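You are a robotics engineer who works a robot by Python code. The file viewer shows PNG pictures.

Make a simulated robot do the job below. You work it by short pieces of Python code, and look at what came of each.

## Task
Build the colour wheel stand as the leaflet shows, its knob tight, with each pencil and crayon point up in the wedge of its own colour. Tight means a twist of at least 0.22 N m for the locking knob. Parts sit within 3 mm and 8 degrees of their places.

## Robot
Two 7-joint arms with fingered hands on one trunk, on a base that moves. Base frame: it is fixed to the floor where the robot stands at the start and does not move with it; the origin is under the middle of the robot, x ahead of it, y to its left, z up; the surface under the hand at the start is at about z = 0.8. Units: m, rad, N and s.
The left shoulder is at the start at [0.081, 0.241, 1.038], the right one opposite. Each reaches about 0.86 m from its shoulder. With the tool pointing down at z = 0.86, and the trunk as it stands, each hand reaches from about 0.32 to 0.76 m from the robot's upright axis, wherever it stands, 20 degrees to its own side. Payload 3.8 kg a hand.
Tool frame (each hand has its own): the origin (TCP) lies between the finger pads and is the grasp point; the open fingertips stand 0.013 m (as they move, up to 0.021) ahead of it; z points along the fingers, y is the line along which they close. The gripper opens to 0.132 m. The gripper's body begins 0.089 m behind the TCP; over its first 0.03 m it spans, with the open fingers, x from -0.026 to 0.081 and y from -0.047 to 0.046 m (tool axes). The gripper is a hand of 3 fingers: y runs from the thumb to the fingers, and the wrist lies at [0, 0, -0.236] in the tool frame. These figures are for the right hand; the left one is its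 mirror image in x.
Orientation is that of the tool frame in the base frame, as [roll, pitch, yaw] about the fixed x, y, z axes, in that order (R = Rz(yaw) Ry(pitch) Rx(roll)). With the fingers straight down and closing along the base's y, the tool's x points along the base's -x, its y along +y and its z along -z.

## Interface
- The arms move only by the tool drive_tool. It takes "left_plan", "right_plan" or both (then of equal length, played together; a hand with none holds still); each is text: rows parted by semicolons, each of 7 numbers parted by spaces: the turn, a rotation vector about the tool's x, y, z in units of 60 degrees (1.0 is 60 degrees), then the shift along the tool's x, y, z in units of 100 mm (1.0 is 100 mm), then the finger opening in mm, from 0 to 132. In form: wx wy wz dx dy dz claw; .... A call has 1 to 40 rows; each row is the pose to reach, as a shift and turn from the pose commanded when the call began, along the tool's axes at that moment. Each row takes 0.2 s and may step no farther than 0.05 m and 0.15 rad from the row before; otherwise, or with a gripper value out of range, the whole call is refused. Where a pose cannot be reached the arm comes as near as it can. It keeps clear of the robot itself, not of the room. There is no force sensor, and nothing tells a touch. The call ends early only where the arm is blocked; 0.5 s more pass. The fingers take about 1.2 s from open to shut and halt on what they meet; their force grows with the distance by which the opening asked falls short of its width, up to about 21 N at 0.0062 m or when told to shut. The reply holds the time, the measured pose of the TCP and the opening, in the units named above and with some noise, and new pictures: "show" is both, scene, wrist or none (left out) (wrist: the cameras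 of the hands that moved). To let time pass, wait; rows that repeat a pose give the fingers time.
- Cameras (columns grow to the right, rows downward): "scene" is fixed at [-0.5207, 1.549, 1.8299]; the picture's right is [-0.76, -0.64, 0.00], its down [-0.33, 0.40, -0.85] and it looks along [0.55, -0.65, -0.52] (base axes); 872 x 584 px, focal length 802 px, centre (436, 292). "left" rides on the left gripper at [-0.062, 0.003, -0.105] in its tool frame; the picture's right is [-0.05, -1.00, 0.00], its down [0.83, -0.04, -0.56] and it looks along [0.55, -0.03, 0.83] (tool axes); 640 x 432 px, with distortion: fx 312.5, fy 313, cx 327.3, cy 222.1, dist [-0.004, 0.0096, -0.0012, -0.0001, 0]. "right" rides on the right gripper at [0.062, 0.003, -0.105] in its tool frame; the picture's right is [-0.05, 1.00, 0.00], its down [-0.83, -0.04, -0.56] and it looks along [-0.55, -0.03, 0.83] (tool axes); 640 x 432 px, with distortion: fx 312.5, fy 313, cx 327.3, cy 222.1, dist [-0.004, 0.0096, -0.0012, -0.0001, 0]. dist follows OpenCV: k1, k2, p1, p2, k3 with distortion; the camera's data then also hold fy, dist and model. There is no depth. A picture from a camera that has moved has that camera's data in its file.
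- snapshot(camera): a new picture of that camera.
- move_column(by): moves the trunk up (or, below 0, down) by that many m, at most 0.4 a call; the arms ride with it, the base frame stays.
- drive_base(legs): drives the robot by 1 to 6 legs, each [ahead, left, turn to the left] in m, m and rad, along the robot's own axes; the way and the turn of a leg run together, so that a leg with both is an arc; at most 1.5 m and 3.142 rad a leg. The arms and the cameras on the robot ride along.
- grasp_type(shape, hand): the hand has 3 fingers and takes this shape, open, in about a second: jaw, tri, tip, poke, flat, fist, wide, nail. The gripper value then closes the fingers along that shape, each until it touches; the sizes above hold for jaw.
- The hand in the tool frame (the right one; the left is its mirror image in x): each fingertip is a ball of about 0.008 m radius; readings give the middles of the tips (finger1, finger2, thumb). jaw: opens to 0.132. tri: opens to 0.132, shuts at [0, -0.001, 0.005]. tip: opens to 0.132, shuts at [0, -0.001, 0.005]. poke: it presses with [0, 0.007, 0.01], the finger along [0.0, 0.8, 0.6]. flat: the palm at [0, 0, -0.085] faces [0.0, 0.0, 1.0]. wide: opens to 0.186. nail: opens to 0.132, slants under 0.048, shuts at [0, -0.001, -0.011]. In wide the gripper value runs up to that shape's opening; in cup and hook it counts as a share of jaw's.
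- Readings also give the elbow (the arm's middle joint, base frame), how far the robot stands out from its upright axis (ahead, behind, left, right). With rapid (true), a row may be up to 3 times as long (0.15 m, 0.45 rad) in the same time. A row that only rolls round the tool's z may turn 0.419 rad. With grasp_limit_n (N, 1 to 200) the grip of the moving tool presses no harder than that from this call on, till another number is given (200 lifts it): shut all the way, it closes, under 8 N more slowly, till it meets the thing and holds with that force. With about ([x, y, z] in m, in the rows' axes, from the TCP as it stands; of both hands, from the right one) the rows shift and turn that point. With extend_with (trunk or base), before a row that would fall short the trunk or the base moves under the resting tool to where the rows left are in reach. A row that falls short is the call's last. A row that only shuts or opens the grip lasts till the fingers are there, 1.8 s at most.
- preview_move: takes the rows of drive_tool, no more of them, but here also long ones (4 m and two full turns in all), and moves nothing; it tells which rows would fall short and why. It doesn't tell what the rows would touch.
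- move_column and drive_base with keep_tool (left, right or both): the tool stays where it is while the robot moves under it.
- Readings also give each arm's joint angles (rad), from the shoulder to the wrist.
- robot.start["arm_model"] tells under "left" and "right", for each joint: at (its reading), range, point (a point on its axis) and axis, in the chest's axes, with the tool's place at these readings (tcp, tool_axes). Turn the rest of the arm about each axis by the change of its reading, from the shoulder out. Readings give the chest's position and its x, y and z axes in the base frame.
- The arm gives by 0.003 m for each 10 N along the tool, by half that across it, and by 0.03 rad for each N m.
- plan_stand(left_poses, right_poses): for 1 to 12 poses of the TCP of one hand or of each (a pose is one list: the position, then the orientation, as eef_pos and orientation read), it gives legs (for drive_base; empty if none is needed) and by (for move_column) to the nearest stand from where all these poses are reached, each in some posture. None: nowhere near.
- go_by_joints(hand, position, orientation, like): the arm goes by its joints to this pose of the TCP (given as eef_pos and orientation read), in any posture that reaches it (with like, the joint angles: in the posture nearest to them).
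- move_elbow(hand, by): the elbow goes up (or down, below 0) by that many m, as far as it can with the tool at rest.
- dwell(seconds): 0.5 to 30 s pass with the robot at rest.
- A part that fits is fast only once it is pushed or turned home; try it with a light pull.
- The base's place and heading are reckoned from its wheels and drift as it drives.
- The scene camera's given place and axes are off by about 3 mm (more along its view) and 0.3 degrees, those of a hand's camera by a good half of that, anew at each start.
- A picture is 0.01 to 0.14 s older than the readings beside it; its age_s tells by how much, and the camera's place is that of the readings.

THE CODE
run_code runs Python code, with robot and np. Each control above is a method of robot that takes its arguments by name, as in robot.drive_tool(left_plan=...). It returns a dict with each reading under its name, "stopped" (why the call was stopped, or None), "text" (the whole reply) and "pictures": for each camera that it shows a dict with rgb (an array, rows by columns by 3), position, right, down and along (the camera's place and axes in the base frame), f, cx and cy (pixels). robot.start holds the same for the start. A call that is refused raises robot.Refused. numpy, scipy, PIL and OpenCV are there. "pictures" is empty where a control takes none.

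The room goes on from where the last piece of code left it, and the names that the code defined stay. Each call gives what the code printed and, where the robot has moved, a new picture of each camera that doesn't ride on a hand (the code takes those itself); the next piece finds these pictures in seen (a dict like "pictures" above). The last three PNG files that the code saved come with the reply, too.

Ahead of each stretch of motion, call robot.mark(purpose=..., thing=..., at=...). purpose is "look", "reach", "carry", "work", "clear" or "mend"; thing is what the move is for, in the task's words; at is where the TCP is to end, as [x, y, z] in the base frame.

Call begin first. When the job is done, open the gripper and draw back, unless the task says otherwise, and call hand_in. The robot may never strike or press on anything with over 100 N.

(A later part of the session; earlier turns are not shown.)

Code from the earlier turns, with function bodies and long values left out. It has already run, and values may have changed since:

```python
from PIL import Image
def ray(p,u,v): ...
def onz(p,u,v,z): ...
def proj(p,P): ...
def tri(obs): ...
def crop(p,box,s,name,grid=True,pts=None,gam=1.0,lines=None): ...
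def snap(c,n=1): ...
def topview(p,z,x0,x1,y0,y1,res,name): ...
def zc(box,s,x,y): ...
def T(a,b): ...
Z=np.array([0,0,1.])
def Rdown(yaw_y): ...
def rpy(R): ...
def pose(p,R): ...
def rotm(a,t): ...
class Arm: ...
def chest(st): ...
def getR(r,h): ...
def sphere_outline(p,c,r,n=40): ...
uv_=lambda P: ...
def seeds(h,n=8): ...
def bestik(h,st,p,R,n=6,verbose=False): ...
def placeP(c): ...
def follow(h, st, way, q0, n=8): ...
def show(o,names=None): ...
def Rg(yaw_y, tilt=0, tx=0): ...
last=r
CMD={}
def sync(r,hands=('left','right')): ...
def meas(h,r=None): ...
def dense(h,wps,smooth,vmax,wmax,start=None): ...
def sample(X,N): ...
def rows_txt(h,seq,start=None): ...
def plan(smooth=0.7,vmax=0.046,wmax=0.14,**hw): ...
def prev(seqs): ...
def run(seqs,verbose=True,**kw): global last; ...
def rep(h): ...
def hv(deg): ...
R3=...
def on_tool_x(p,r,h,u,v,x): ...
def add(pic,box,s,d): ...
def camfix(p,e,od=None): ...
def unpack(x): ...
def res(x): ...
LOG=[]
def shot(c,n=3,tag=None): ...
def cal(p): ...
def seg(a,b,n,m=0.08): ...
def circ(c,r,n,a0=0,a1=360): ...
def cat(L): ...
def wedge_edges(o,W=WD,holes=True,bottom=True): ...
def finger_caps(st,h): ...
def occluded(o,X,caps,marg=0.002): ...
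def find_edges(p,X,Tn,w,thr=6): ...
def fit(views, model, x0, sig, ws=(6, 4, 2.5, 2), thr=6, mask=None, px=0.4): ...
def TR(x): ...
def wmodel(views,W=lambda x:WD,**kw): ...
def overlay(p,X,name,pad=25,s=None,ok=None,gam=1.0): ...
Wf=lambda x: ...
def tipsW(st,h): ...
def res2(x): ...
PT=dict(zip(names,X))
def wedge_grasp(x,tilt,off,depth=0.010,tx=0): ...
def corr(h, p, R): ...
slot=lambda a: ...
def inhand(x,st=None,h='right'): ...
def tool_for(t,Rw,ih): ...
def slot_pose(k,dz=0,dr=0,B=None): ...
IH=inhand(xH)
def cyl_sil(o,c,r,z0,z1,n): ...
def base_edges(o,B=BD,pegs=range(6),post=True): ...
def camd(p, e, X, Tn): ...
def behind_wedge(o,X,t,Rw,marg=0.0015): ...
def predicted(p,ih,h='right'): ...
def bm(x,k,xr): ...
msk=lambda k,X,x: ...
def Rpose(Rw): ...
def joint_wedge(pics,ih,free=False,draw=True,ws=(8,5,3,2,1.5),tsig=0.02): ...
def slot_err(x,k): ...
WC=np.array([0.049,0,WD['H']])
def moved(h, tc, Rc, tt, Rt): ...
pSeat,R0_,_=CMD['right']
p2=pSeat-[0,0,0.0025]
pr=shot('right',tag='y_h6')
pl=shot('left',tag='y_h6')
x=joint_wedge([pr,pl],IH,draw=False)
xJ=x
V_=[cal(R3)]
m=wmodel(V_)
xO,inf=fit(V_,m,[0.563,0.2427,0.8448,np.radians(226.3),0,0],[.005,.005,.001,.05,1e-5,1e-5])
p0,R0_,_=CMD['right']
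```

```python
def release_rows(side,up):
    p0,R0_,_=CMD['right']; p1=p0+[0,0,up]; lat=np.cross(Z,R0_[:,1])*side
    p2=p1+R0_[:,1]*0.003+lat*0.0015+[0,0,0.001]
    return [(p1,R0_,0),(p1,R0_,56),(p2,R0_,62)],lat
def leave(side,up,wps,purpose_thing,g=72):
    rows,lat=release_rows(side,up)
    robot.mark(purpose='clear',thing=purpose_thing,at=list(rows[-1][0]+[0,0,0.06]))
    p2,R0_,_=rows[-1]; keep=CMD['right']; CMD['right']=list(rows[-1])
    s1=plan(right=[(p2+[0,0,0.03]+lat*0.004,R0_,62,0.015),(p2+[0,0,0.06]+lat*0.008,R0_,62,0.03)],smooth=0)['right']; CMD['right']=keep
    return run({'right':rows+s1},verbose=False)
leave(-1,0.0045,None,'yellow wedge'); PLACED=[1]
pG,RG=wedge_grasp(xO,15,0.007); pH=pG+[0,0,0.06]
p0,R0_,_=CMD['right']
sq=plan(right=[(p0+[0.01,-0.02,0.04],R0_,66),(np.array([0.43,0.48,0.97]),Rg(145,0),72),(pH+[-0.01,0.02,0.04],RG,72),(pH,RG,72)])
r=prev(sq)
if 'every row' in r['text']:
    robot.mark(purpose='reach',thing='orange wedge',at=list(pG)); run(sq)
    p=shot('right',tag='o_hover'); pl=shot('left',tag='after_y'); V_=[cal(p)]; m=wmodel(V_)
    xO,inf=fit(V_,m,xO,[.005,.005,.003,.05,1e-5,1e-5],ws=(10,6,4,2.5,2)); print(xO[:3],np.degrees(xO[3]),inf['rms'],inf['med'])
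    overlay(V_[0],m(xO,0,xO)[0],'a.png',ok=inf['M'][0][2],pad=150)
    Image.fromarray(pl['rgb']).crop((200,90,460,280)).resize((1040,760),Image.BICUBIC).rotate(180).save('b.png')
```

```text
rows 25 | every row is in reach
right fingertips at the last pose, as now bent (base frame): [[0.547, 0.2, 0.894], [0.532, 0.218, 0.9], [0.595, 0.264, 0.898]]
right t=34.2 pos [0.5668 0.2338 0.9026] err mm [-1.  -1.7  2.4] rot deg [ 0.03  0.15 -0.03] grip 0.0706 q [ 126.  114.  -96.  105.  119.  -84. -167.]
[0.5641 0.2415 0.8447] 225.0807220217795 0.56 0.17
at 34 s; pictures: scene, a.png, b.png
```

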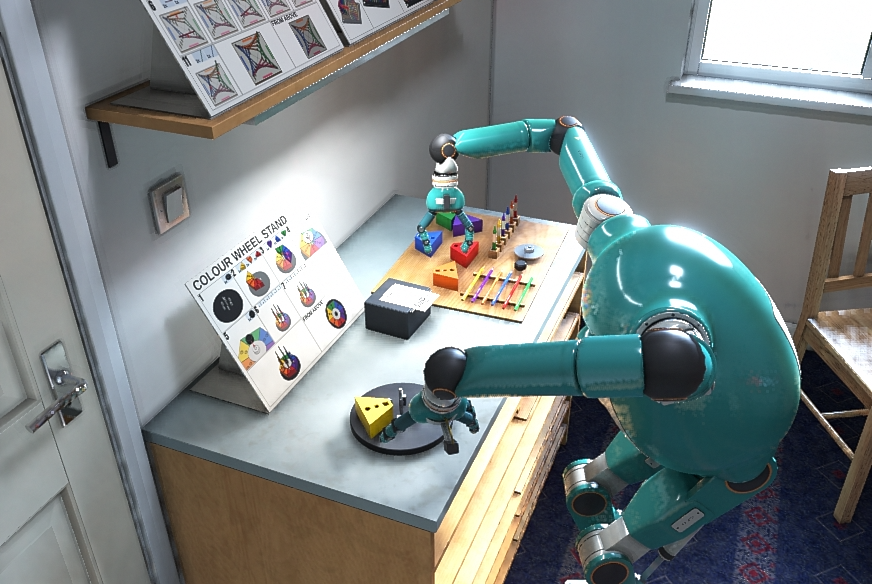

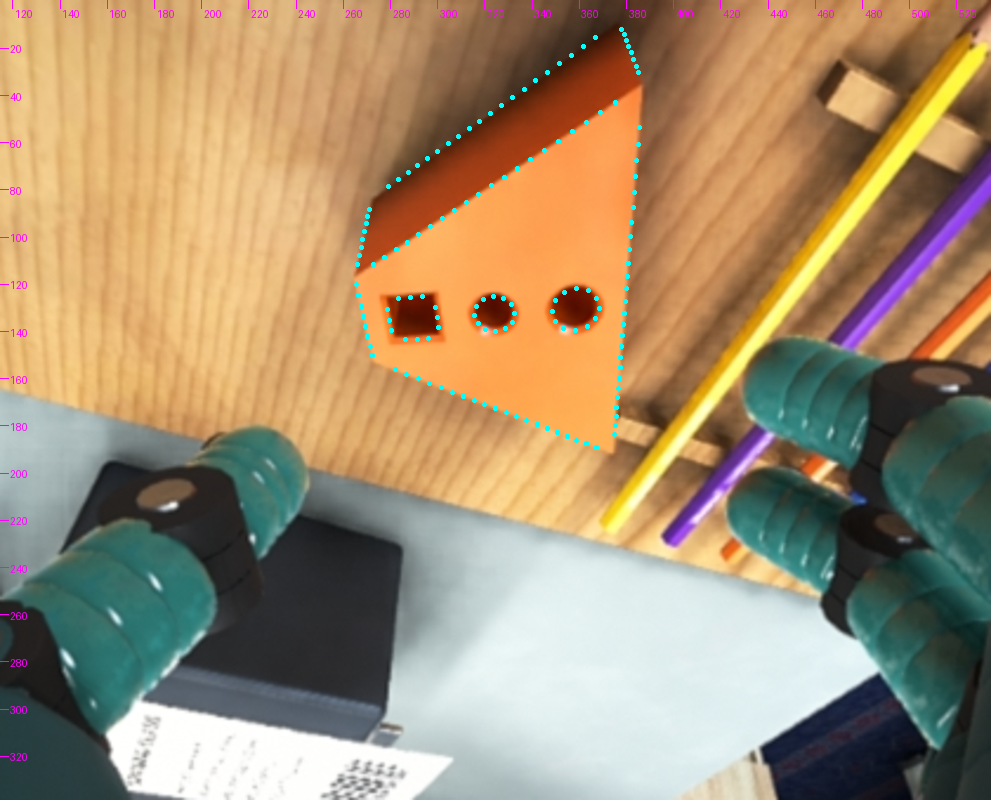

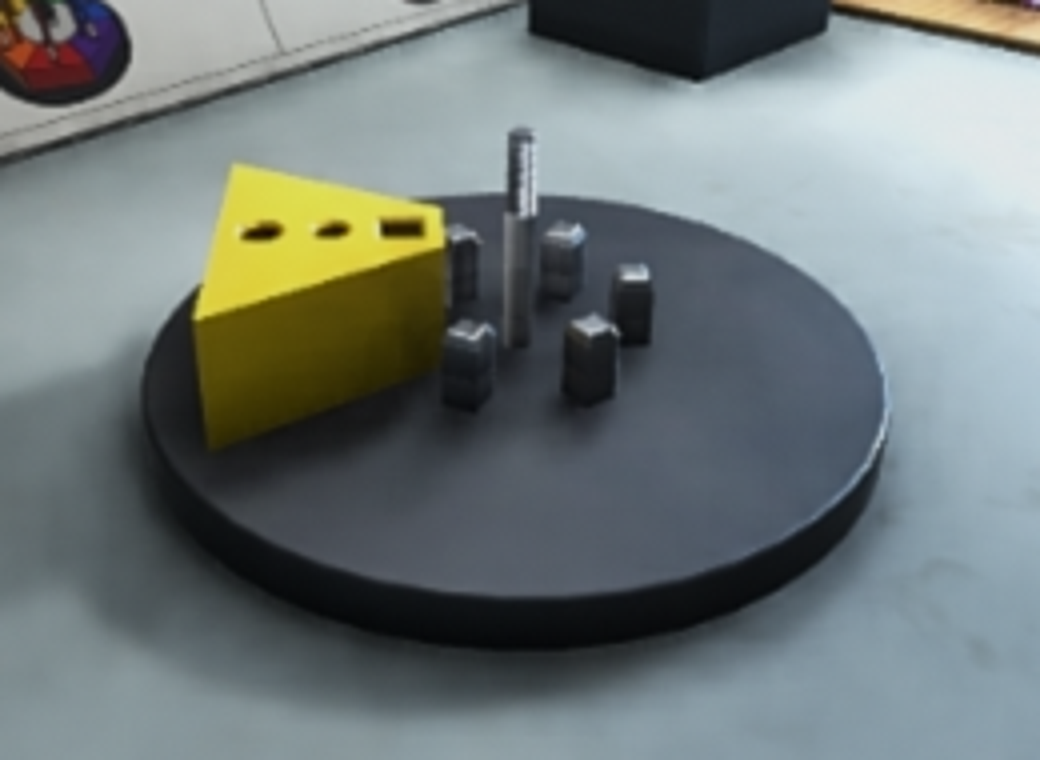

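```python
def grab_wedge(xw,tilt,off,name,g=72,depth=0.010,tx=0,dy=0.0):
    pG,RG=wedge_grasp(xw,tilt,off,depth,tx); pG=pG+RG[:,1]*(0.001+dy); pc_,Rc_=corr('right',pG,RG)
    s=plan(right=[(pc_+[0,0,0.03],Rc_,g,0.025),(pc_,Rc_,g,0.015)],smooth=0.4)['right']
    robot.mark(purpose='reach',thing=name,at=list(pG))
    run({'right':s+[(pc_,Rc_,0)]}); return hold_fit(xw,name)
def hold_fit(xw,name):
    p=shot('right',tag=name+'_held0'); V_=[cal(p)]; m=wmodel(V_)
    x,inf=fit(V_,m,xw,[.005,.005,.002,.05,.01,.01],ws=(12,8,4,2.5,2)); print(x[:3],np.degrees(x[3:]),inf['n'],inf['rms'],inf['med'])
    t,Rw=TR(x); print('tips in wedge frame',(tipsW(last,'right')-t)@Rw+WC)
    overlay(V_[0],m(x,0,x)[0],'a.png',ok=inf['M'][0][2],pad=100); return x,inhand(x)
xH,IH=grab_wedge(xO,15,0.0065,'orange wedge')
```

```text
right t=37.0 pos [0.568  0.2374 0.8387] err mm [-1.4  1.   1.5] rot deg [-0.03  0.22 -0.29] grip 0.053 q [ 119.  113. -100.  107.  117.  -73. -170.]
[0.5623 0.2385 0.8451] [224.4631  -0.0923   0.6038] 125 0.81 0.2
tips in wedge frame [[ 0.0808  0.0159  0.0217]
 [ 0.081  -0.0081  0.0284]
 [ 0.0117  0.0042  0.0263]]
at 37 s; pictures: scene, a.png
```

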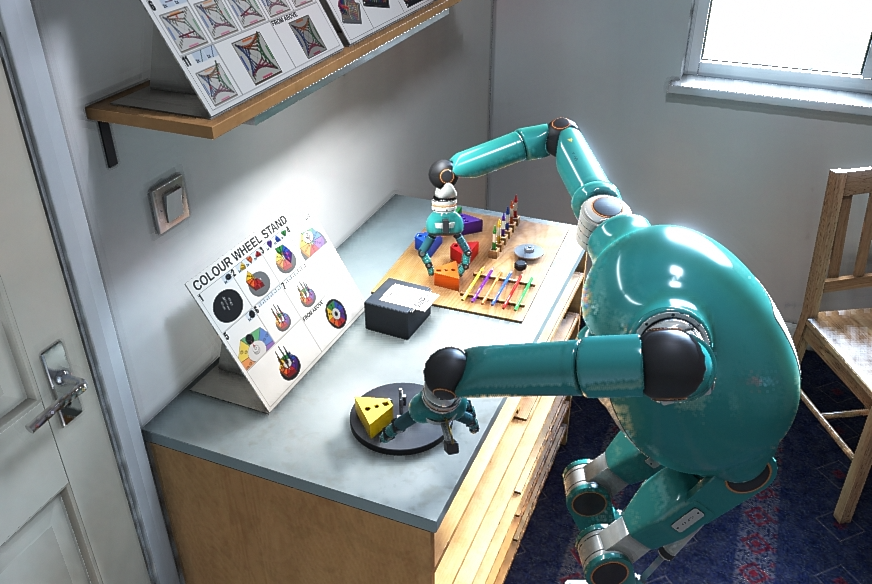

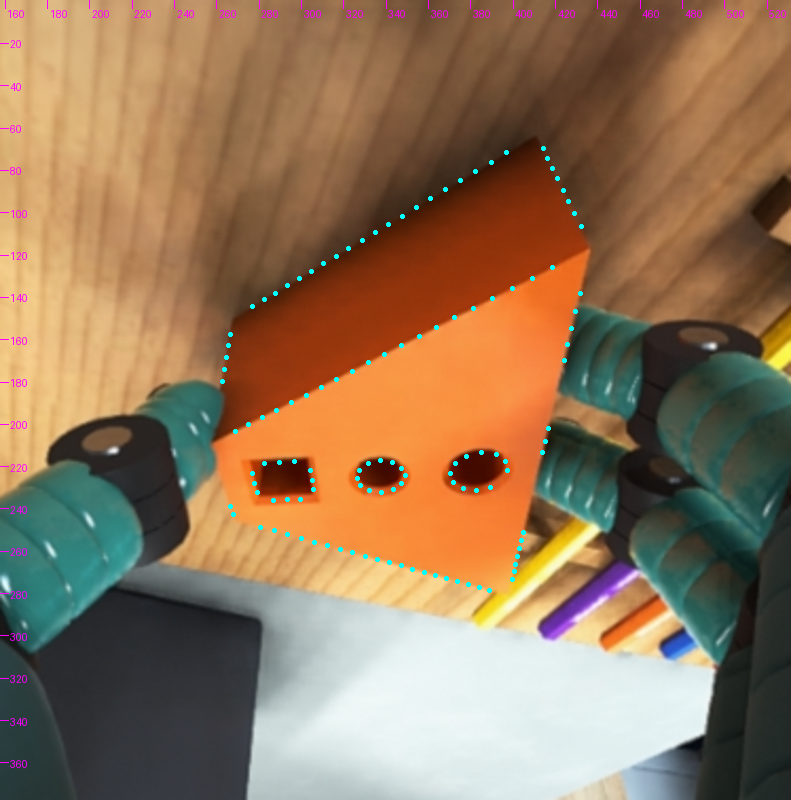

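```python
def carry_wedge(name,k,tilt,dyaw=None,mid=None,lift=0.11,off=np.array([-0.0005,0.0005,0.001]),dry=False):
    global pr,pl,xJ
    pT,RT=tool_for(*slot_pose(k,0.044,0.005),IH); pT=pT-off
    p0,R0_,_=CMD['right']; y0=np.degrees(np.arctan2(R0_[1,1],R0_[0,1])); y1=np.degrees(np.arctan2(RT[1,1],RT[0,1])); d=(y1-y0+180)%360-180
    if dyaw is not None and np.sign(d)!=np.sign(dyaw): d+=360*np.sign(dyaw)
    a=p0+[0,0,lift]; b=pT+[0,0,0.045]; md=np.array(mid) if mid is not None else (a+b)/2*[1,1,0]+[0,0,0.98]
    w=[(p0+[0,0,0.02],R0_,0,0.02),(a,rotm(Z,np.radians(d*0.03))@R0_,0),(md,rotm(Z,np.radians(d*0.5))@R0_,0),(b,RT,0),(pT,RT,0,0.025)]
    sq=plan(right=w); r=prev(sq)
    if 'every row' not in r['text'] or dry: return
    robot.mark(purpose='carry',thing=name,at=list(pT)); run(sq)
    look_wedge(k,name)
def look_wedge(k,name,draw=True):
    global pr,pl,xJ
    pr=shot('right',tag=name); pl=shot('left',tag=name)
    xJ=joint_wedge([pr,pl],IH,draw=draw); return slot_err(xJ,k)
carry_wedge('orange wedge',2,15)
```

```text
rows 20 | every row is in reach
right fingertips at the last pose, as now bent (base frame): [[0.239, 0.745, 0.884], [0.258, 0.758, 0.89], [0.287, 0.694, 0.888]]
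right t=41.5 pos [0.2675 0.7231 0.8916] err mm [-0.   1.4  1.2] rot deg [ 0.02  0.18 -0.13] grip 0.0526 q [144.  19. -99.  74. 105. -74.  -0.]
fit 482 0.51 0.14 scale -0.0000 H 0.0360 
cam [[ 0.0011 -0.0006 -0.0017  0.0006  0.0069  0.0059]
 [ 0.0004 -0.0008 -0.0001  0.0038 -0.0034  0.0026]]
hole-peg (radial,tang,z) mm [ 1.77 -0.79 45.11] rot deg [0.6  0.36 0.06]
at 41 s; pictures: scene, a.png, b.png
```

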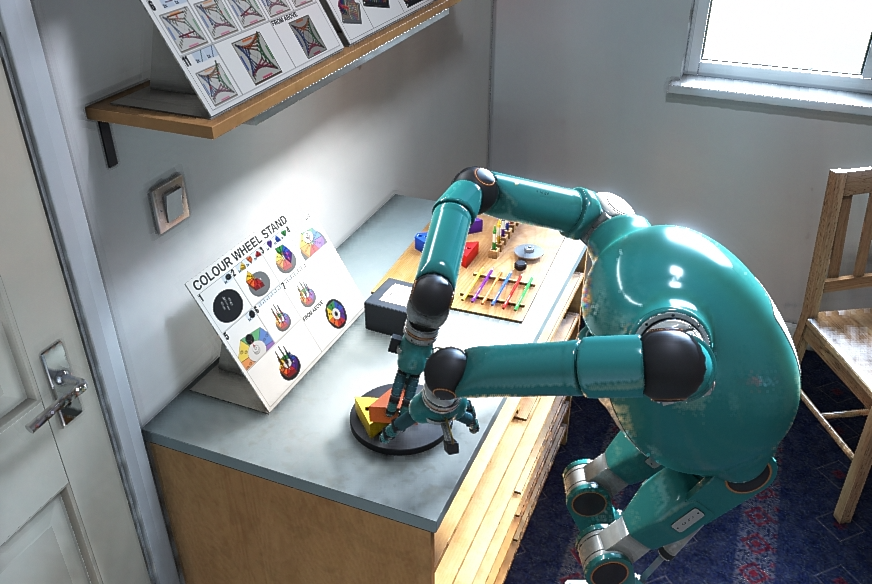

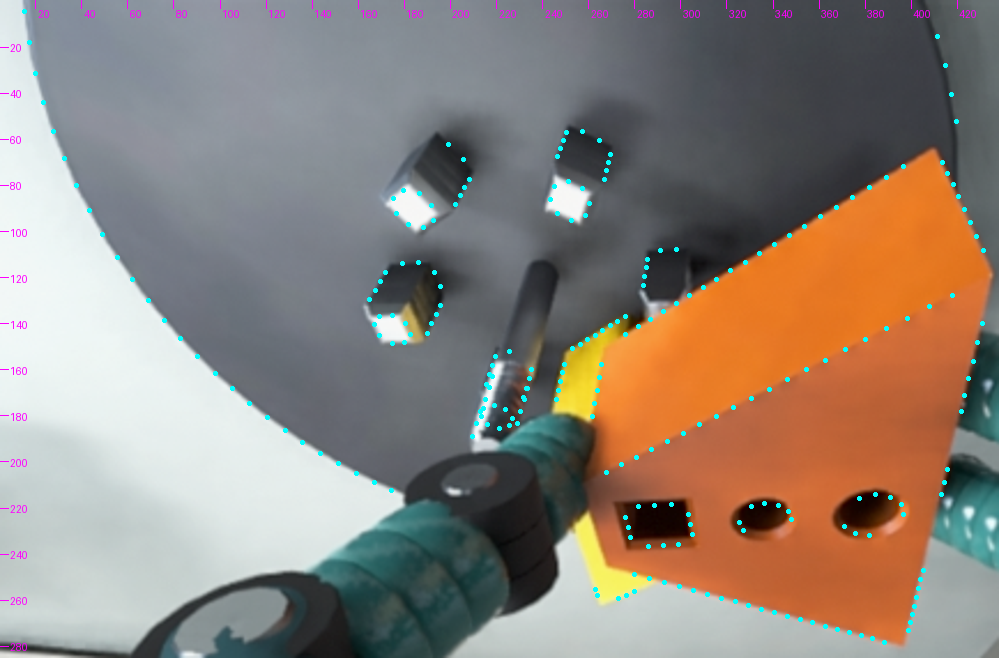

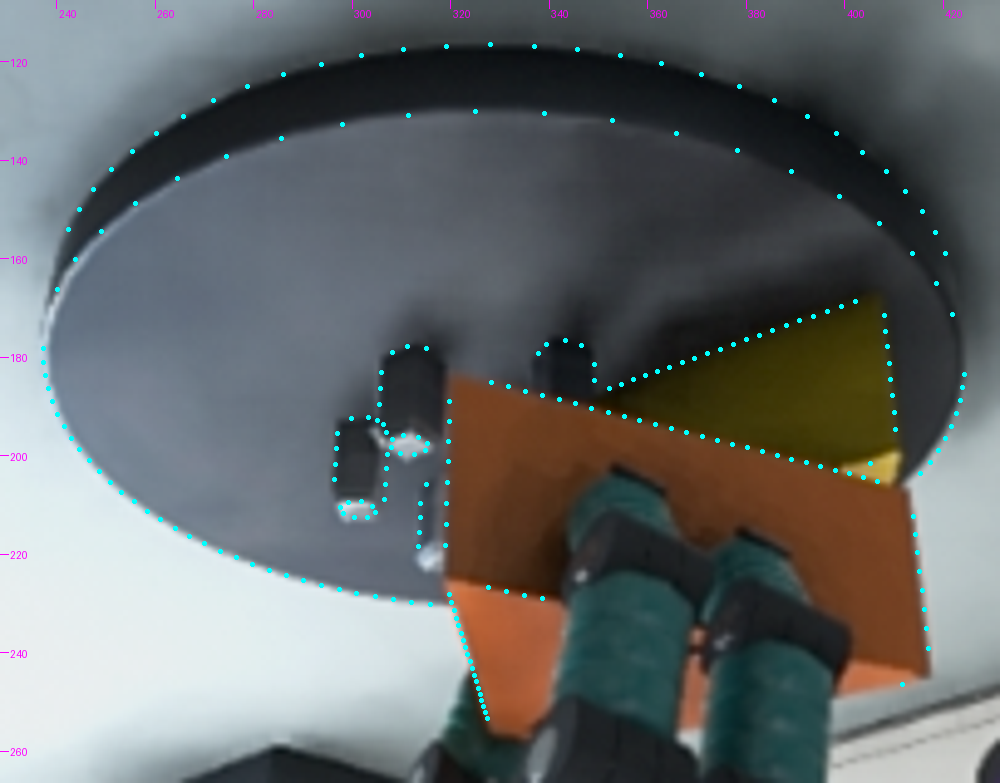

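```python
def slot_off(k,dz,dr=0,dt=0):
    t,R=slot_pose(k,dz,dr); return t+R[:,1]*dt,R
def lower_wedge(name,k,dr=0.0015,dt=0.0004):
    z=(TR(xJ)[0]-slot_pose(k)[0])[2]
    p1,R1_=moved('right',*TR(xJ),*slot_off(k,z-0.002,dr+0.0007,dt+0.0003)); p2,R2_=moved('right',*TR(xJ),*slot_off(k,0.0245,dr,dt))
    robot.mark(purpose='carry',thing=name,at=list(p2))
    run({'right':[(p1,R1_,0)]+[(p1+(p2-p1)*s,R2_,0) for s in (0.35,0.72,1)]})
    return look_wedge(k,name)
def seat_wedge(name,k,press=0.0035):
    p1,R1_=moved('right',*TR(xJ),*slot_pose(k,0.0225)); p2,R2_=moved('right',*TR(xJ),*slot_pose(k,0.0005-press))
    robot.mark(purpose='work',thing=name,at=list(p2))
    run({'right':[(p1,R1_,0)]+[(p1+(p2-p1)*s,R2_,0) for s in (0.12,0.27,0.47,0.67,0.86,1)]})
    return look_wedge(k,name)
lower_wedge('orange wedge',2)
```

```text
right t=42.8 pos [0.2657 0.72   0.8704] err mm [-0.9 -0.5  0.5] rot deg [-0.24  0.11  0.02] grip 0.0526 q [ 143.   19. -100.   76.  103.  -72.    2.]
fit 440 0.48 0.12 scale -0.0000 H 0.0360 
cam [[ 0.0024 -0.0011 -0.0009 -0.0028  0.0067  0.006 ]
 [-0.0012 -0.0008 -0.0002  0.0035  0.0013  0.0004]]
hole-peg (radial,tang,z) mm [ 0.39 -0.4  24.29] rot deg [ 0.19  0.37 -0.02]
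at 43 s; pictures: scene, a.png, b.png
```

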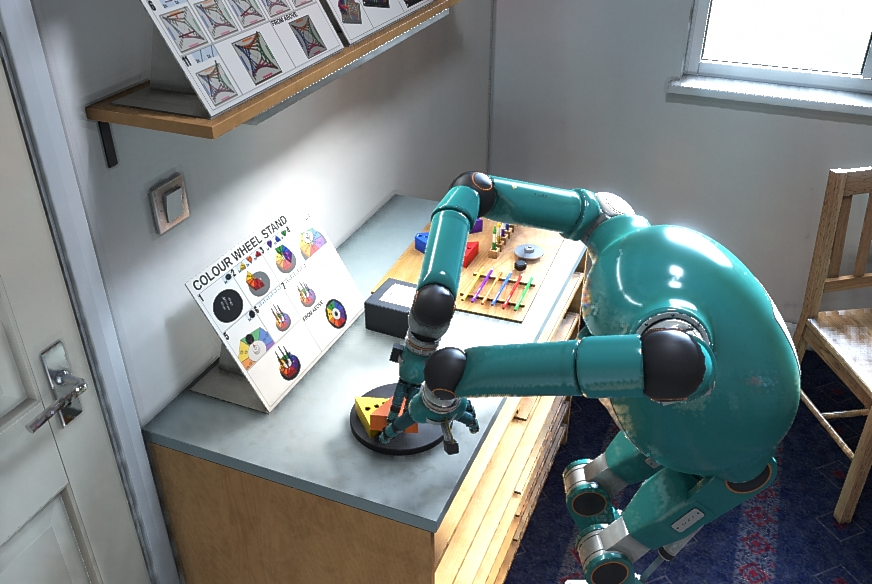

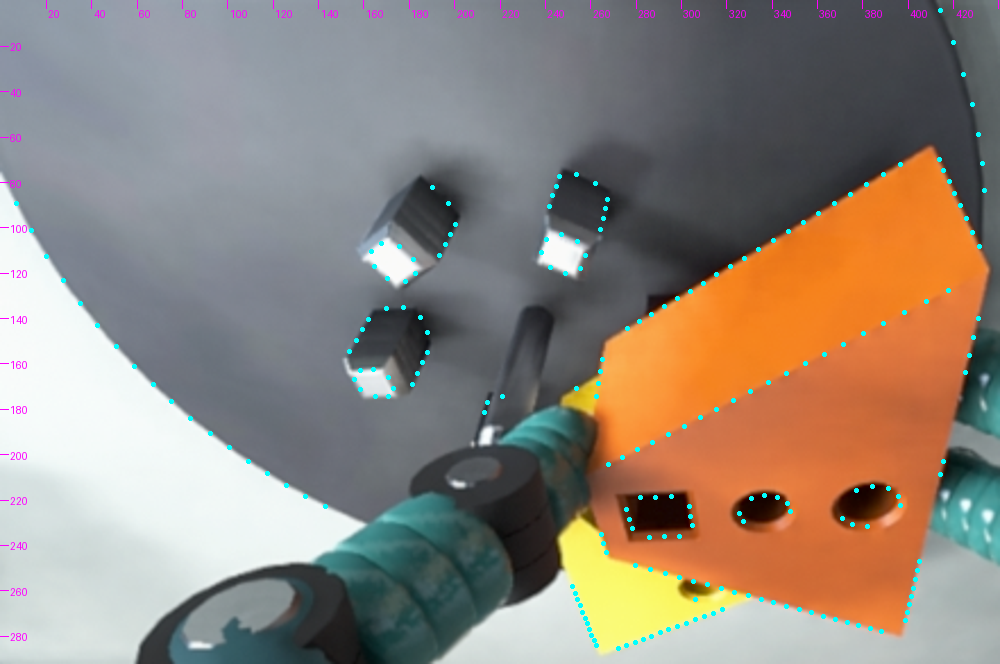

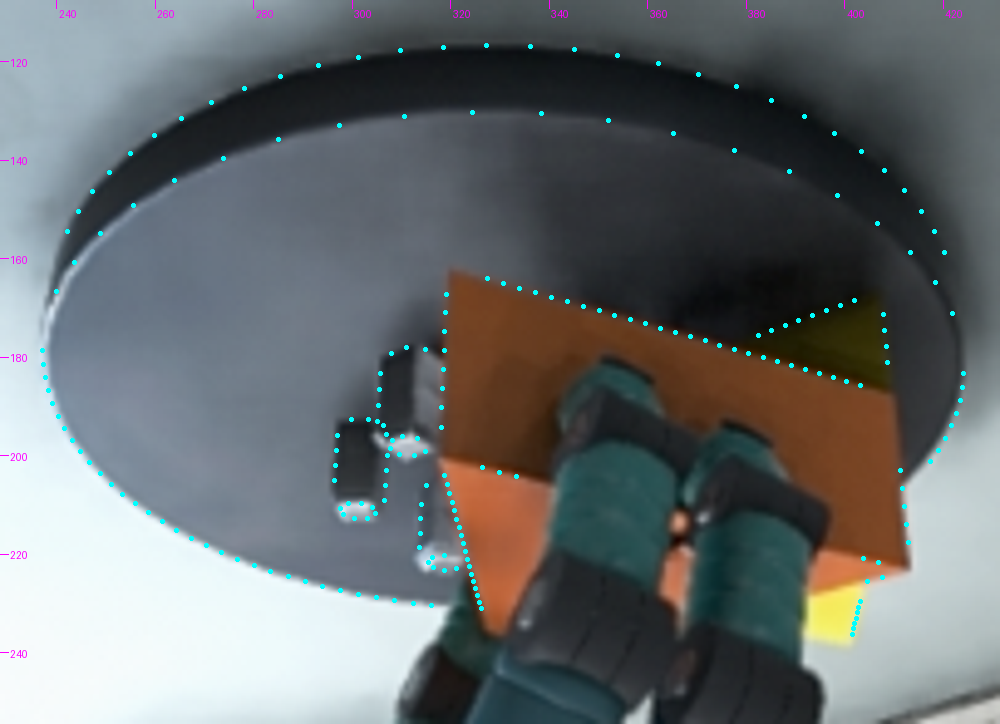

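```python
seat_wedge('orange wedge',2)
```

```text
right t=44.4 pos [0.2648 0.7204 0.8469] err mm [-1.7  0.7  4.2] rot deg [-0.02 -0.28 -0.02] grip 0.0526 q [ 141.   19. -101.   78.  100.  -69.    4.]
fit 476 0.59 0.21 scale 0.0000 H 0.0360 
cam [[ 0.0018 -0.0014 -0.0009 -0.0007  0.0088  0.0056]
 [ 0.     -0.0012  0.0002  0.0037 -0.0017 -0.0078]]
hole-peg (radial,tang,z) mm [-0.57  0.48  1.1 ] rot deg [-0.59  0.48 -0.26]
at 44 s; pictures: scene, a.png, b.png
```

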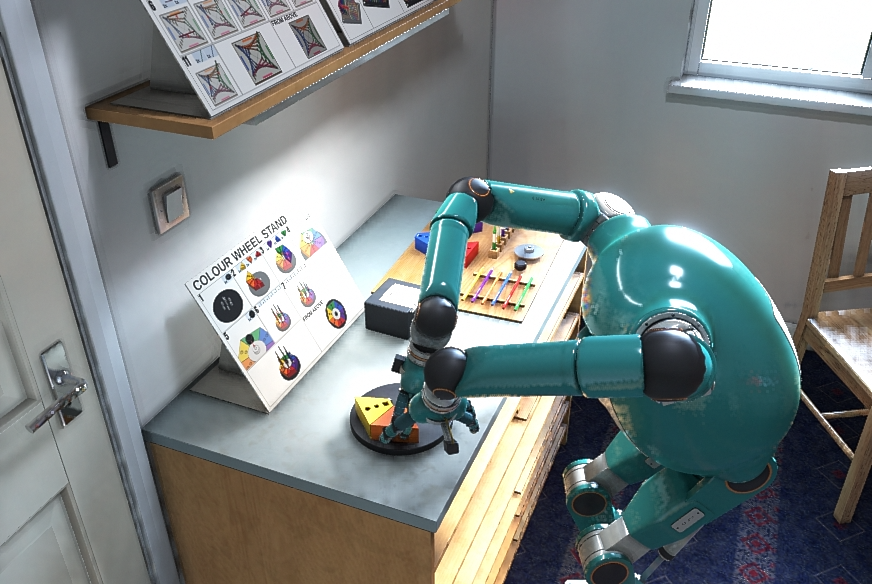

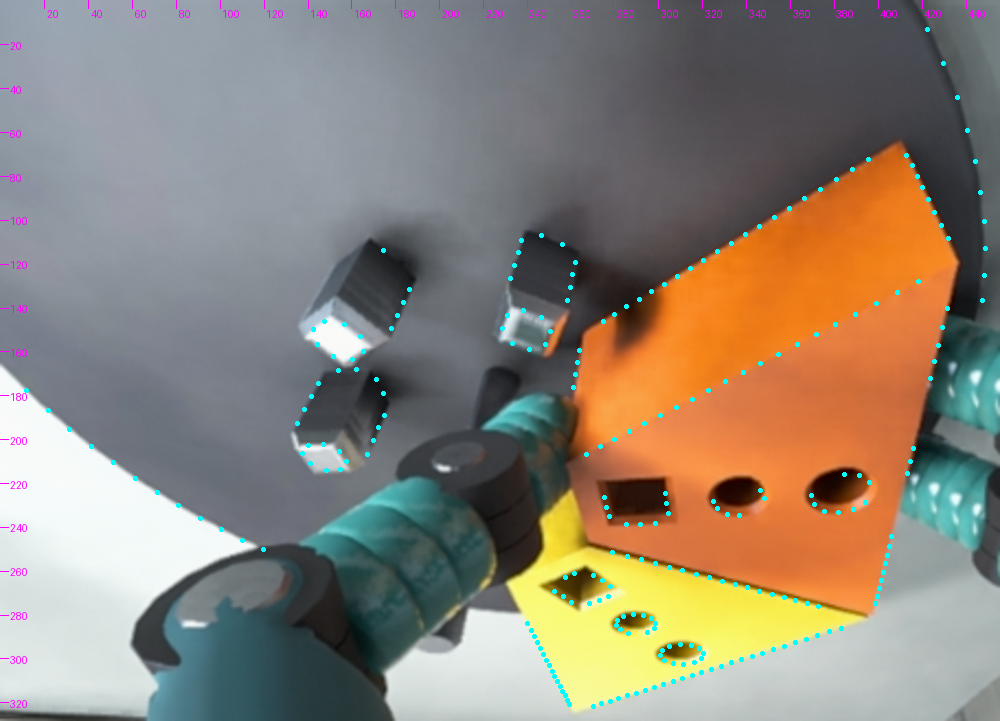

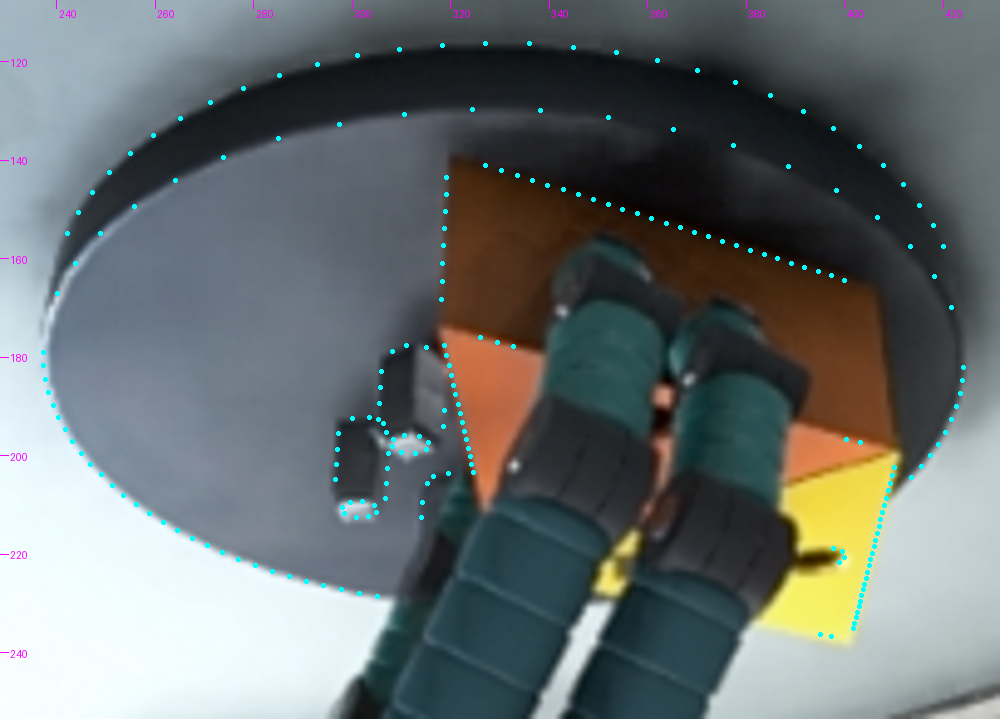

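```python
def yaw_of(R): return np.degrees(np.arctan2(R[1,1],R[0,1]))
def test_wedge(xw,tilt,off,k,d1=None,d2=None):
    p0,R0_,_=CMD['right']; pG,RG=wedge_grasp(xw,tilt,off); ih=(RG.T@(xw[:3]-pG),RG.T@TR(xw)[1]); pT,RT=tool_for(*slot_pose(k),ih)
    y0,y1,y2=yaw_of(R0_),yaw_of(RG),yaw_of(RT); a=(y1-y0+180)%360-180; b=(y2-y1+180)%360-180
    if d1 and np.sign(a)!=d1: a+=360*d1
    if d2 and np.sign(b)!=d2: b+=360*d2
    md=(pG+pT)/2*[1,1,0]+[0,0,0.98]
    w=[(p0+[0,0,0.08],R0_),(md,Rg(y0+a/2,tilt/2)),(pG+[0,0,0.1],RG),(pG,RG),(pG+[0,0,0.11],RG),(md,Rg(y1+b/2,tilt)),(pT+[0,0,0.08],RT),(pT,RT)]
    return prev(plan(right=w))
def goto_wedge(xw,tilt,off,name,d1=None,g=72,h=0.06):
    p0,R0_,g0=CMD['right']; pG,RG=wedge_grasp(xw,tilt,off); pH=pG+[0,0,h]; y0,y1=yaw_of(R0_),yaw_of(RG); a=(y1-y0+180)%360-180
    if d1 and np.sign(a)!=d1: a+=360*d1
    md=(p0+pH)/2*[1,1,0]+[0,0,0.985]; dirn=(pH-p0)*[1,1,0]; dirn/=np.linalg.norm(dirn)
    sq=plan(right=[(p0+dirn*0.02+[0,0,0.04],R0_,g0),(md,Rg(y0+a/2,tilt),g),(pH-dirn*0.02+[0,0,0.05],RG,g),(pH,RG,g)]); r=prev(sq)
    if 'every row' not in r['text']: return None
    robot.mark(purpose='reach',thing=name,at=list(pG)); run(sq); return see_wedge(xw,name)
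def see_wedge(xw,name):
    p=shot('right',tag=name+'_hover'); pl=shot('left',tag='before '+name); V_=[cal(p)]; m=wmodel(V_)
    x,inf=fit(V_,m,xw,[.005,.005,.002,.05,1e-5,1e-5],ws=(12,8,4,2.5,2)); print(x[:3],np.degrees(x[3]),inf['n'],inf['rms'],inf['med'])
    overlay(V_[0],m(x,0,x)[0],'a.png',ok=inf['M'][0][2],pad=170)
    Image.fromarray(pl['rgb']).crop((200,90,460,280)).resize((1040,760),Image.BICUBIC).rotate(180).save('b.png'); return x
xR=np.array([0.6085,0.1215,0.8448,np.radians(197.3),0,0])
r=test_wedge(xR,18,0.0075,3)
if 'every row' in r['text']:
    leave(1,0.0032,None,'orange wedge'); PLACED=[1,2]
    xR=goto_wedge(xR,18,0.0075,'red wedge')
```

```text
rows 41 | every row is in reach
right fingertips at the last pose, as now bent (base frame): [[0.217, 0.658, 0.841], [0.216, 0.68, 0.849], [0.284, 0.673, 0.847]]
rows 19 | every row is in reach
right fingertips at the last pose, as now bent (base frame): [[0.577, 0.092, 0.893], [0.57, 0.113, 0.9], [0.648, 0.125, 0.898]]
right t=50.4 pos [0.6101 0.1119 0.9014] err mm [-0.3 -0.7  1.8] rot deg [ 0.06 -0.02  0.04] grip 0.0701 q [ 140.  130. -110.   96.  114.  -88. -161.]
[0.6067 0.1202 0.8446] 197.84667635613508 146 0.6 0.22
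at 50 s; pictures: scene, a.png, b.png
```

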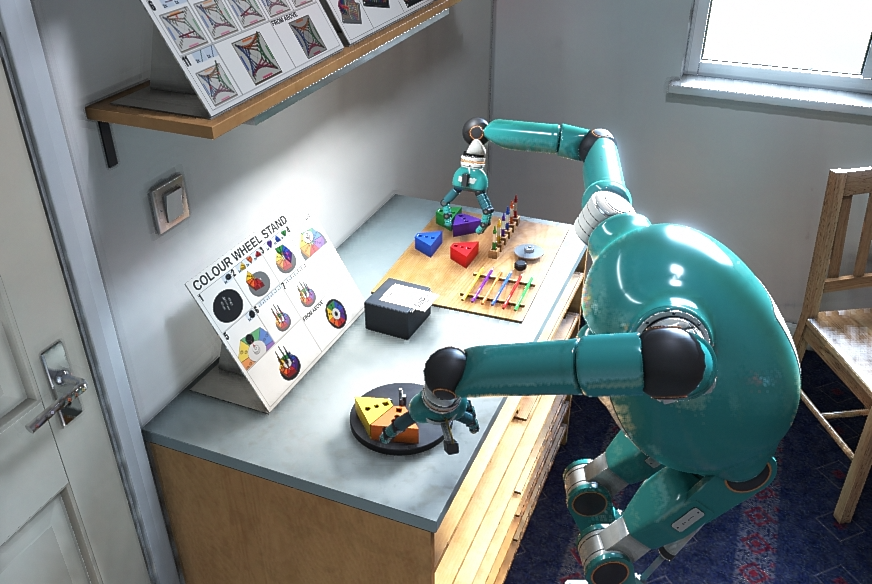

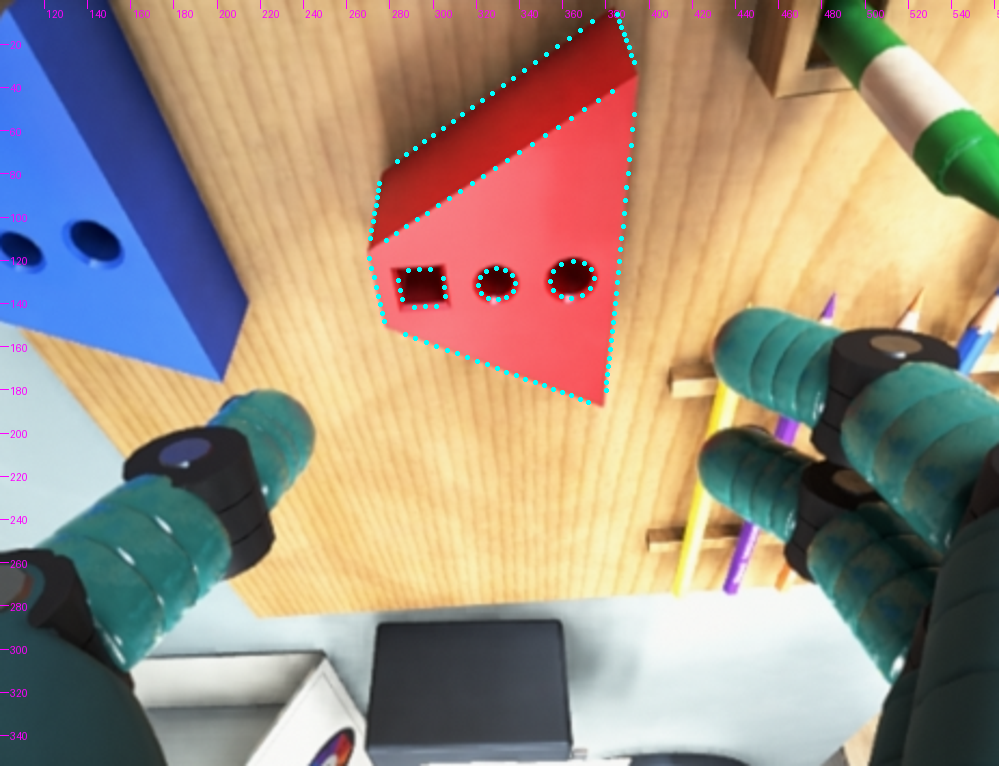

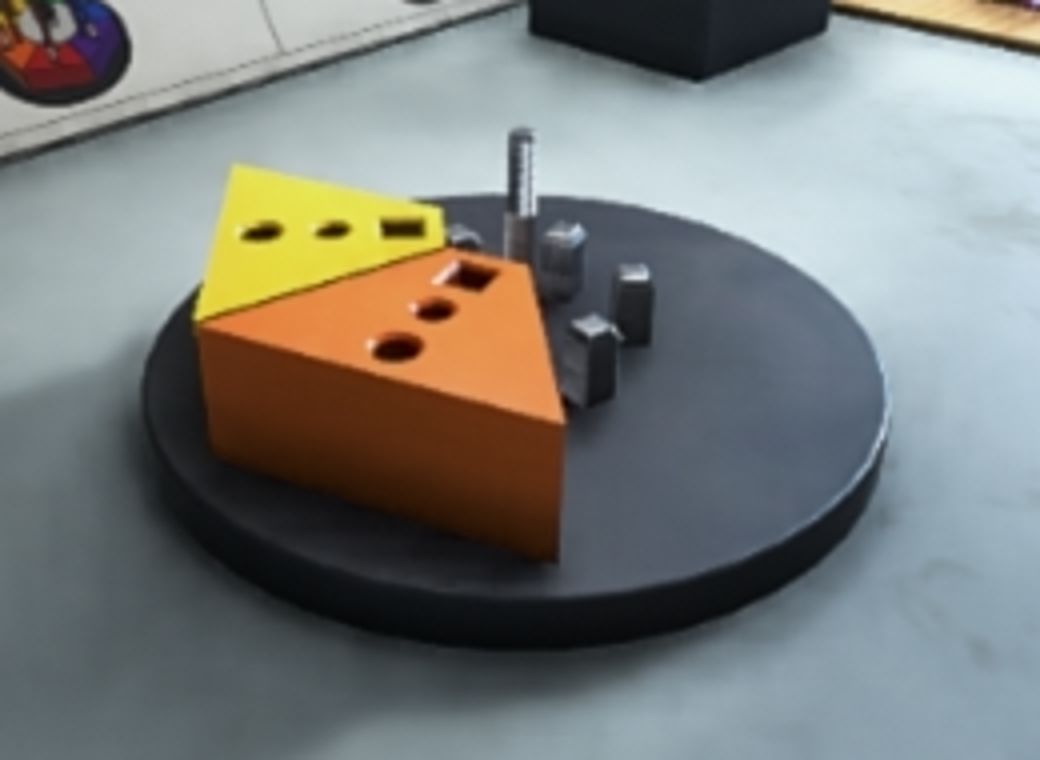

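```python
p=LOG[-2]; pc=cal(p)
crop(p,(400,0,640,200),4,'a.png',lines=[proj(pc,np.array([[0.5515,0.0585,0.81],[0.5515,0.0585,0.90]]))])
def hand_caps(P,R,g,h='right'):
    yf=g/2000+0.0065; yt=g/2000+0.009
    st={h+'_eef_pos':P,h+'_orientation':rpy(R),h+'_fingertips':[[0.012,yf,0.005],[-0.012,yf,0.005],[0,-yt,0.005]]}
    caps=finger_caps(st,h)[:-1]; sx=1 if h=='right' else -1
    caps=[(a,b,r-0.001) for a,b,r in caps]
    for y in (-0.022,0,0.022): caps.append((P+R@[0,y,-0.108],P+R@[0,y*0.6,-0.15],0.026))
    caps+=[(P+R@[0,0,-0.15],P+R@[0,0,-0.236],0.036),(P+R@[sx*0.066,0.003,-0.108],P+R@[sx*0.074,0.003,-0.122],0.016),(P+R@[sx*0.02,0,-0.125],P+R@[sx*0.07,0,-0.125],0.009)]
    return caps
def segdist(a,b,c,d):
    s=np.linspace(0,1,25)[:,None]; A=a+(b-a)*s; e=d-c; t=np.clip((A-c)@e/(e@e+1e-12),0,1)[:,None]; return np.linalg.norm(A-(c+e*t),axis=1).min()
def clear(caps,obs):
    return min((segdist(a,b,c,d)-r-q,i,j) for i,(a,b,r) in enumerate(caps) for j,(c,d,q) in enumerate(obs))
CR={k:PT[v]-[0.0015,0,0] for k,v in dict(green='cg',yellow='cy',purple='cp',blue='cb',orange='co',red='cr').items()}
crobs=[(v*[1,1,0]+[0,0,0.81],v*[1,1,0]+[0,0,0.895],0.005) for v in CR.values()]
for tilt in (18,14,10):
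  for g in (72,66):
    pG,RG=wedge_grasp(xR,tilt,0.0075); print(tilt,g,[np.round(clear(hand_caps(pG+[0,0,dz],RG,g),crobs)[0],4) for dz in (0.06,0.03,0.015,0)])
```

```text
18 72 [np.float64(0.0104), np.float64(0.0009), np.float64(-0.0034), np.float64(-0.0036)]
18 66 [np.float64(0.0118), np.float64(0.0022), np.float64(-0.0023), np.float64(-0.0024)]
14 72 [np.float64(0.0119), np.float64(0.0029), np.float64(-0.0011), np.float64(-0.0016)]
14 66 [np.float64(0.0132), np.float64(0.0042), np.float64(-0.0001), np.float64(-0.0006)]
10 72 [np.float64(0.0134), np.float64(0.005), np.float64(0.0018), np.float64(0.0009)]
10 66 [np.float64(0.0146), np.float64(0.0062), np.float64(0.0026), np.float64(0.0018)]
at 50 s; pictures: a.png
```

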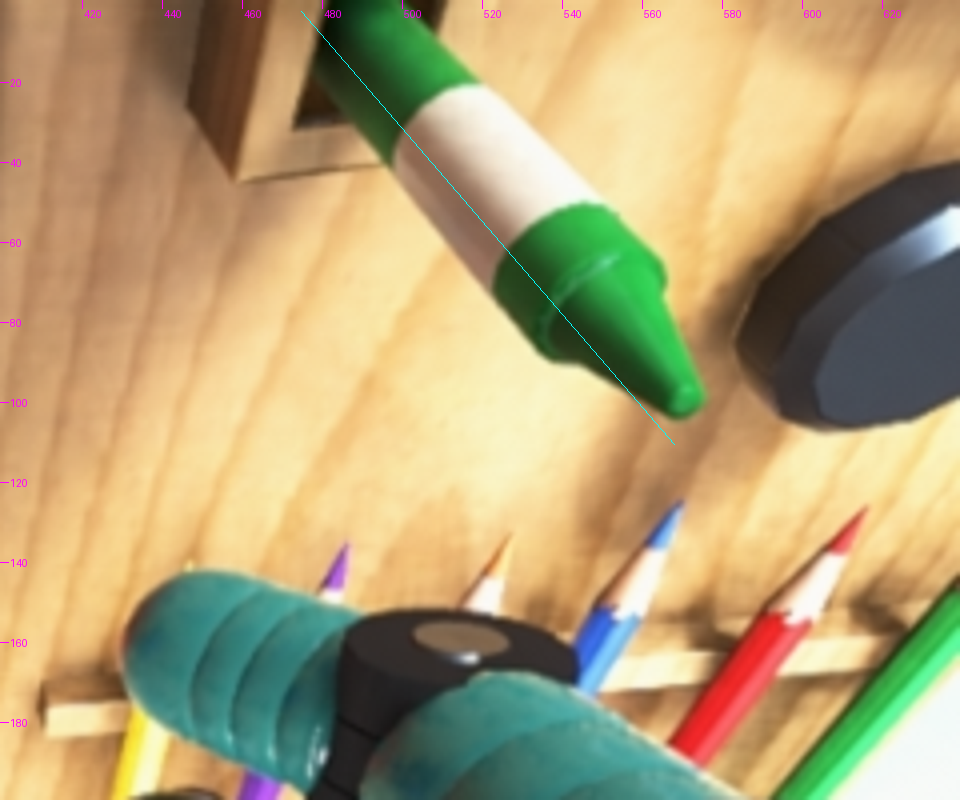

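```python
def grab_wedge(xw,tilt,off,name,g=72,depth=0.010,tx=0,dy=0.0):
    pG,RG=wedge_grasp(xw,tilt,off,depth,tx); pG=pG+RG[:,1]*(0.001+dy); pc_,Rc_=corr('right',pG,RG)
    s=plan(right=[(pc_+[0,0,0.045],Rc_,g,0.012),(pc_+[0,0,0.02],Rc_,g,0.02),(pc_,Rc_,g,0.015)],smooth=0.3)['right']
    robot.mark(purpose='reach',thing=name,at=list(pG))
    run({'right':s+[(pc_,Rc_,0)]}); return hold_fit(xw,name)
xH,IH=grab_wedge(xR,12,0.0075,'red wedge',g=66,dy=-0.0015)
```

```text
right t=53.2 pos [0.6076 0.1127 0.8403] err mm [-1.8 -0.   2.7] rot deg [-0.2  -0.06  0.01] grip 0.052 q [ 136.  129. -116.  101.  108.  -78. -159.]
[0.604  0.1193 0.846 ] [197.2319  -0.2589   0.3723] 125 0.73 0.14
tips in wedge frame [[ 0.0817  0.0184  0.0227]
 [ 0.0813 -0.0053  0.028 ]
 [ 0.0124  0.0057  0.0256]]
at 53 s; pictures: scene, a.png
```

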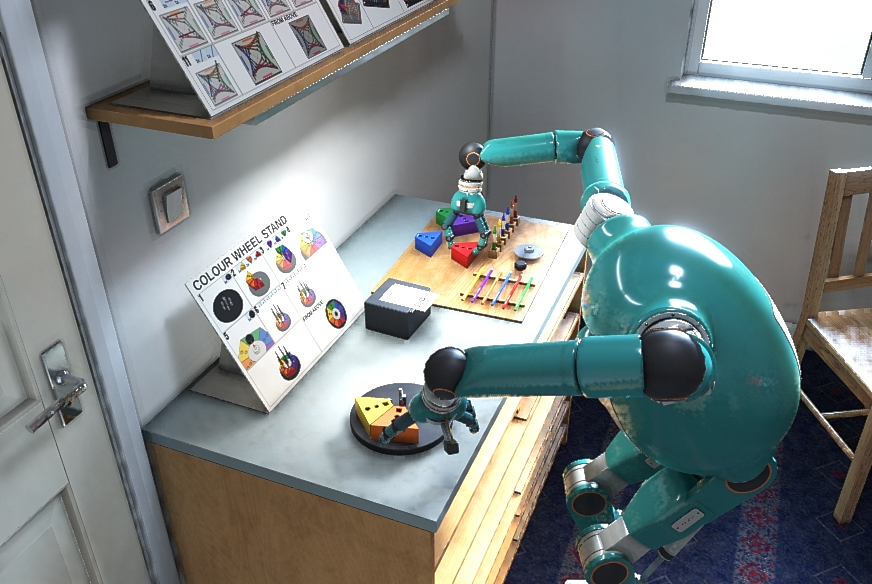

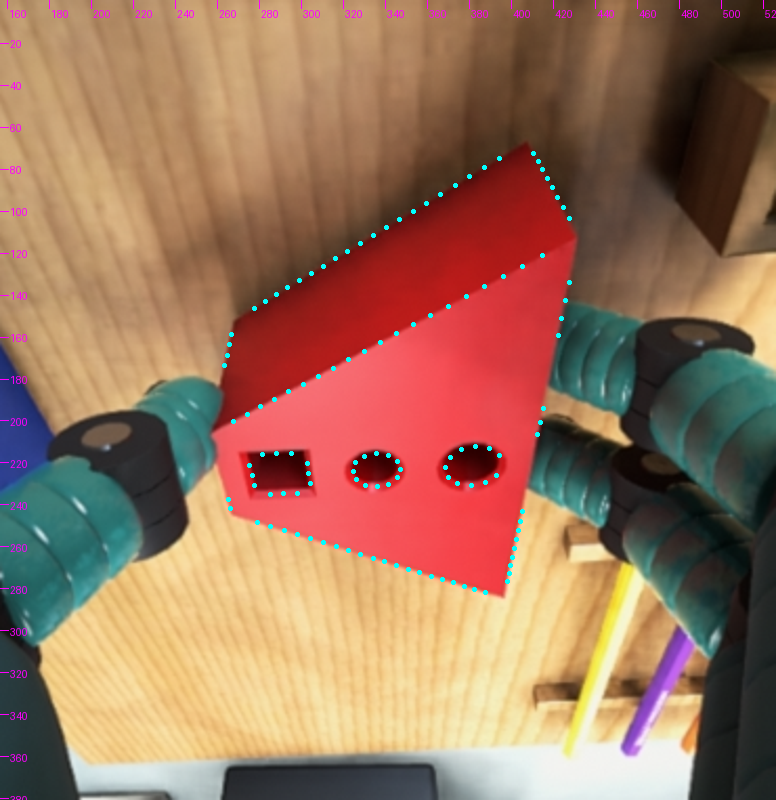

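```python
def hold_again(): pass
carry_wedge('red wedge',3,12)
e,w=slot_err(xJ,3)
if np.abs(e[:2]).max()<0.008 and np.abs(w).max()<0.04: lower_wedge('red wedge',3)
```

```text
rows 22 | every row is in reach
right fingertips at the last pose, as now bent (base frame): [[0.215, 0.657, 0.885], [0.213, 0.681, 0.89], [0.283, 0.675, 0.888]]
right t=58.0 pos [0.2485 0.6689 0.8912] err mm [ 0.3 -2.2  0.1] rot deg [-0.19 -0.11 -0.01] grip 0.0 q [143.  33. -97.  92. 110. -64. -58.]
fit 541 0.53 0.26 scale 0.0000 H 0.0360 
cam [[ 0.0008  0.001   0.0003  0.003   0.0013  0.0081]
 [-0.0014 -0.0034  0.0008 -0.0037  0.0023 -0.0018]]
hole-peg (radial,tang,z) mm [-3.3  -1.06 47.59] rot deg [-11.62   8.54  -2.49]
hole-peg (radial,tang,z) mm [-3.3  -1.06 47.59] rot deg [-11.62   8.54  -2.49]
at 58 s; pictures: scene, a.png, b.png
```

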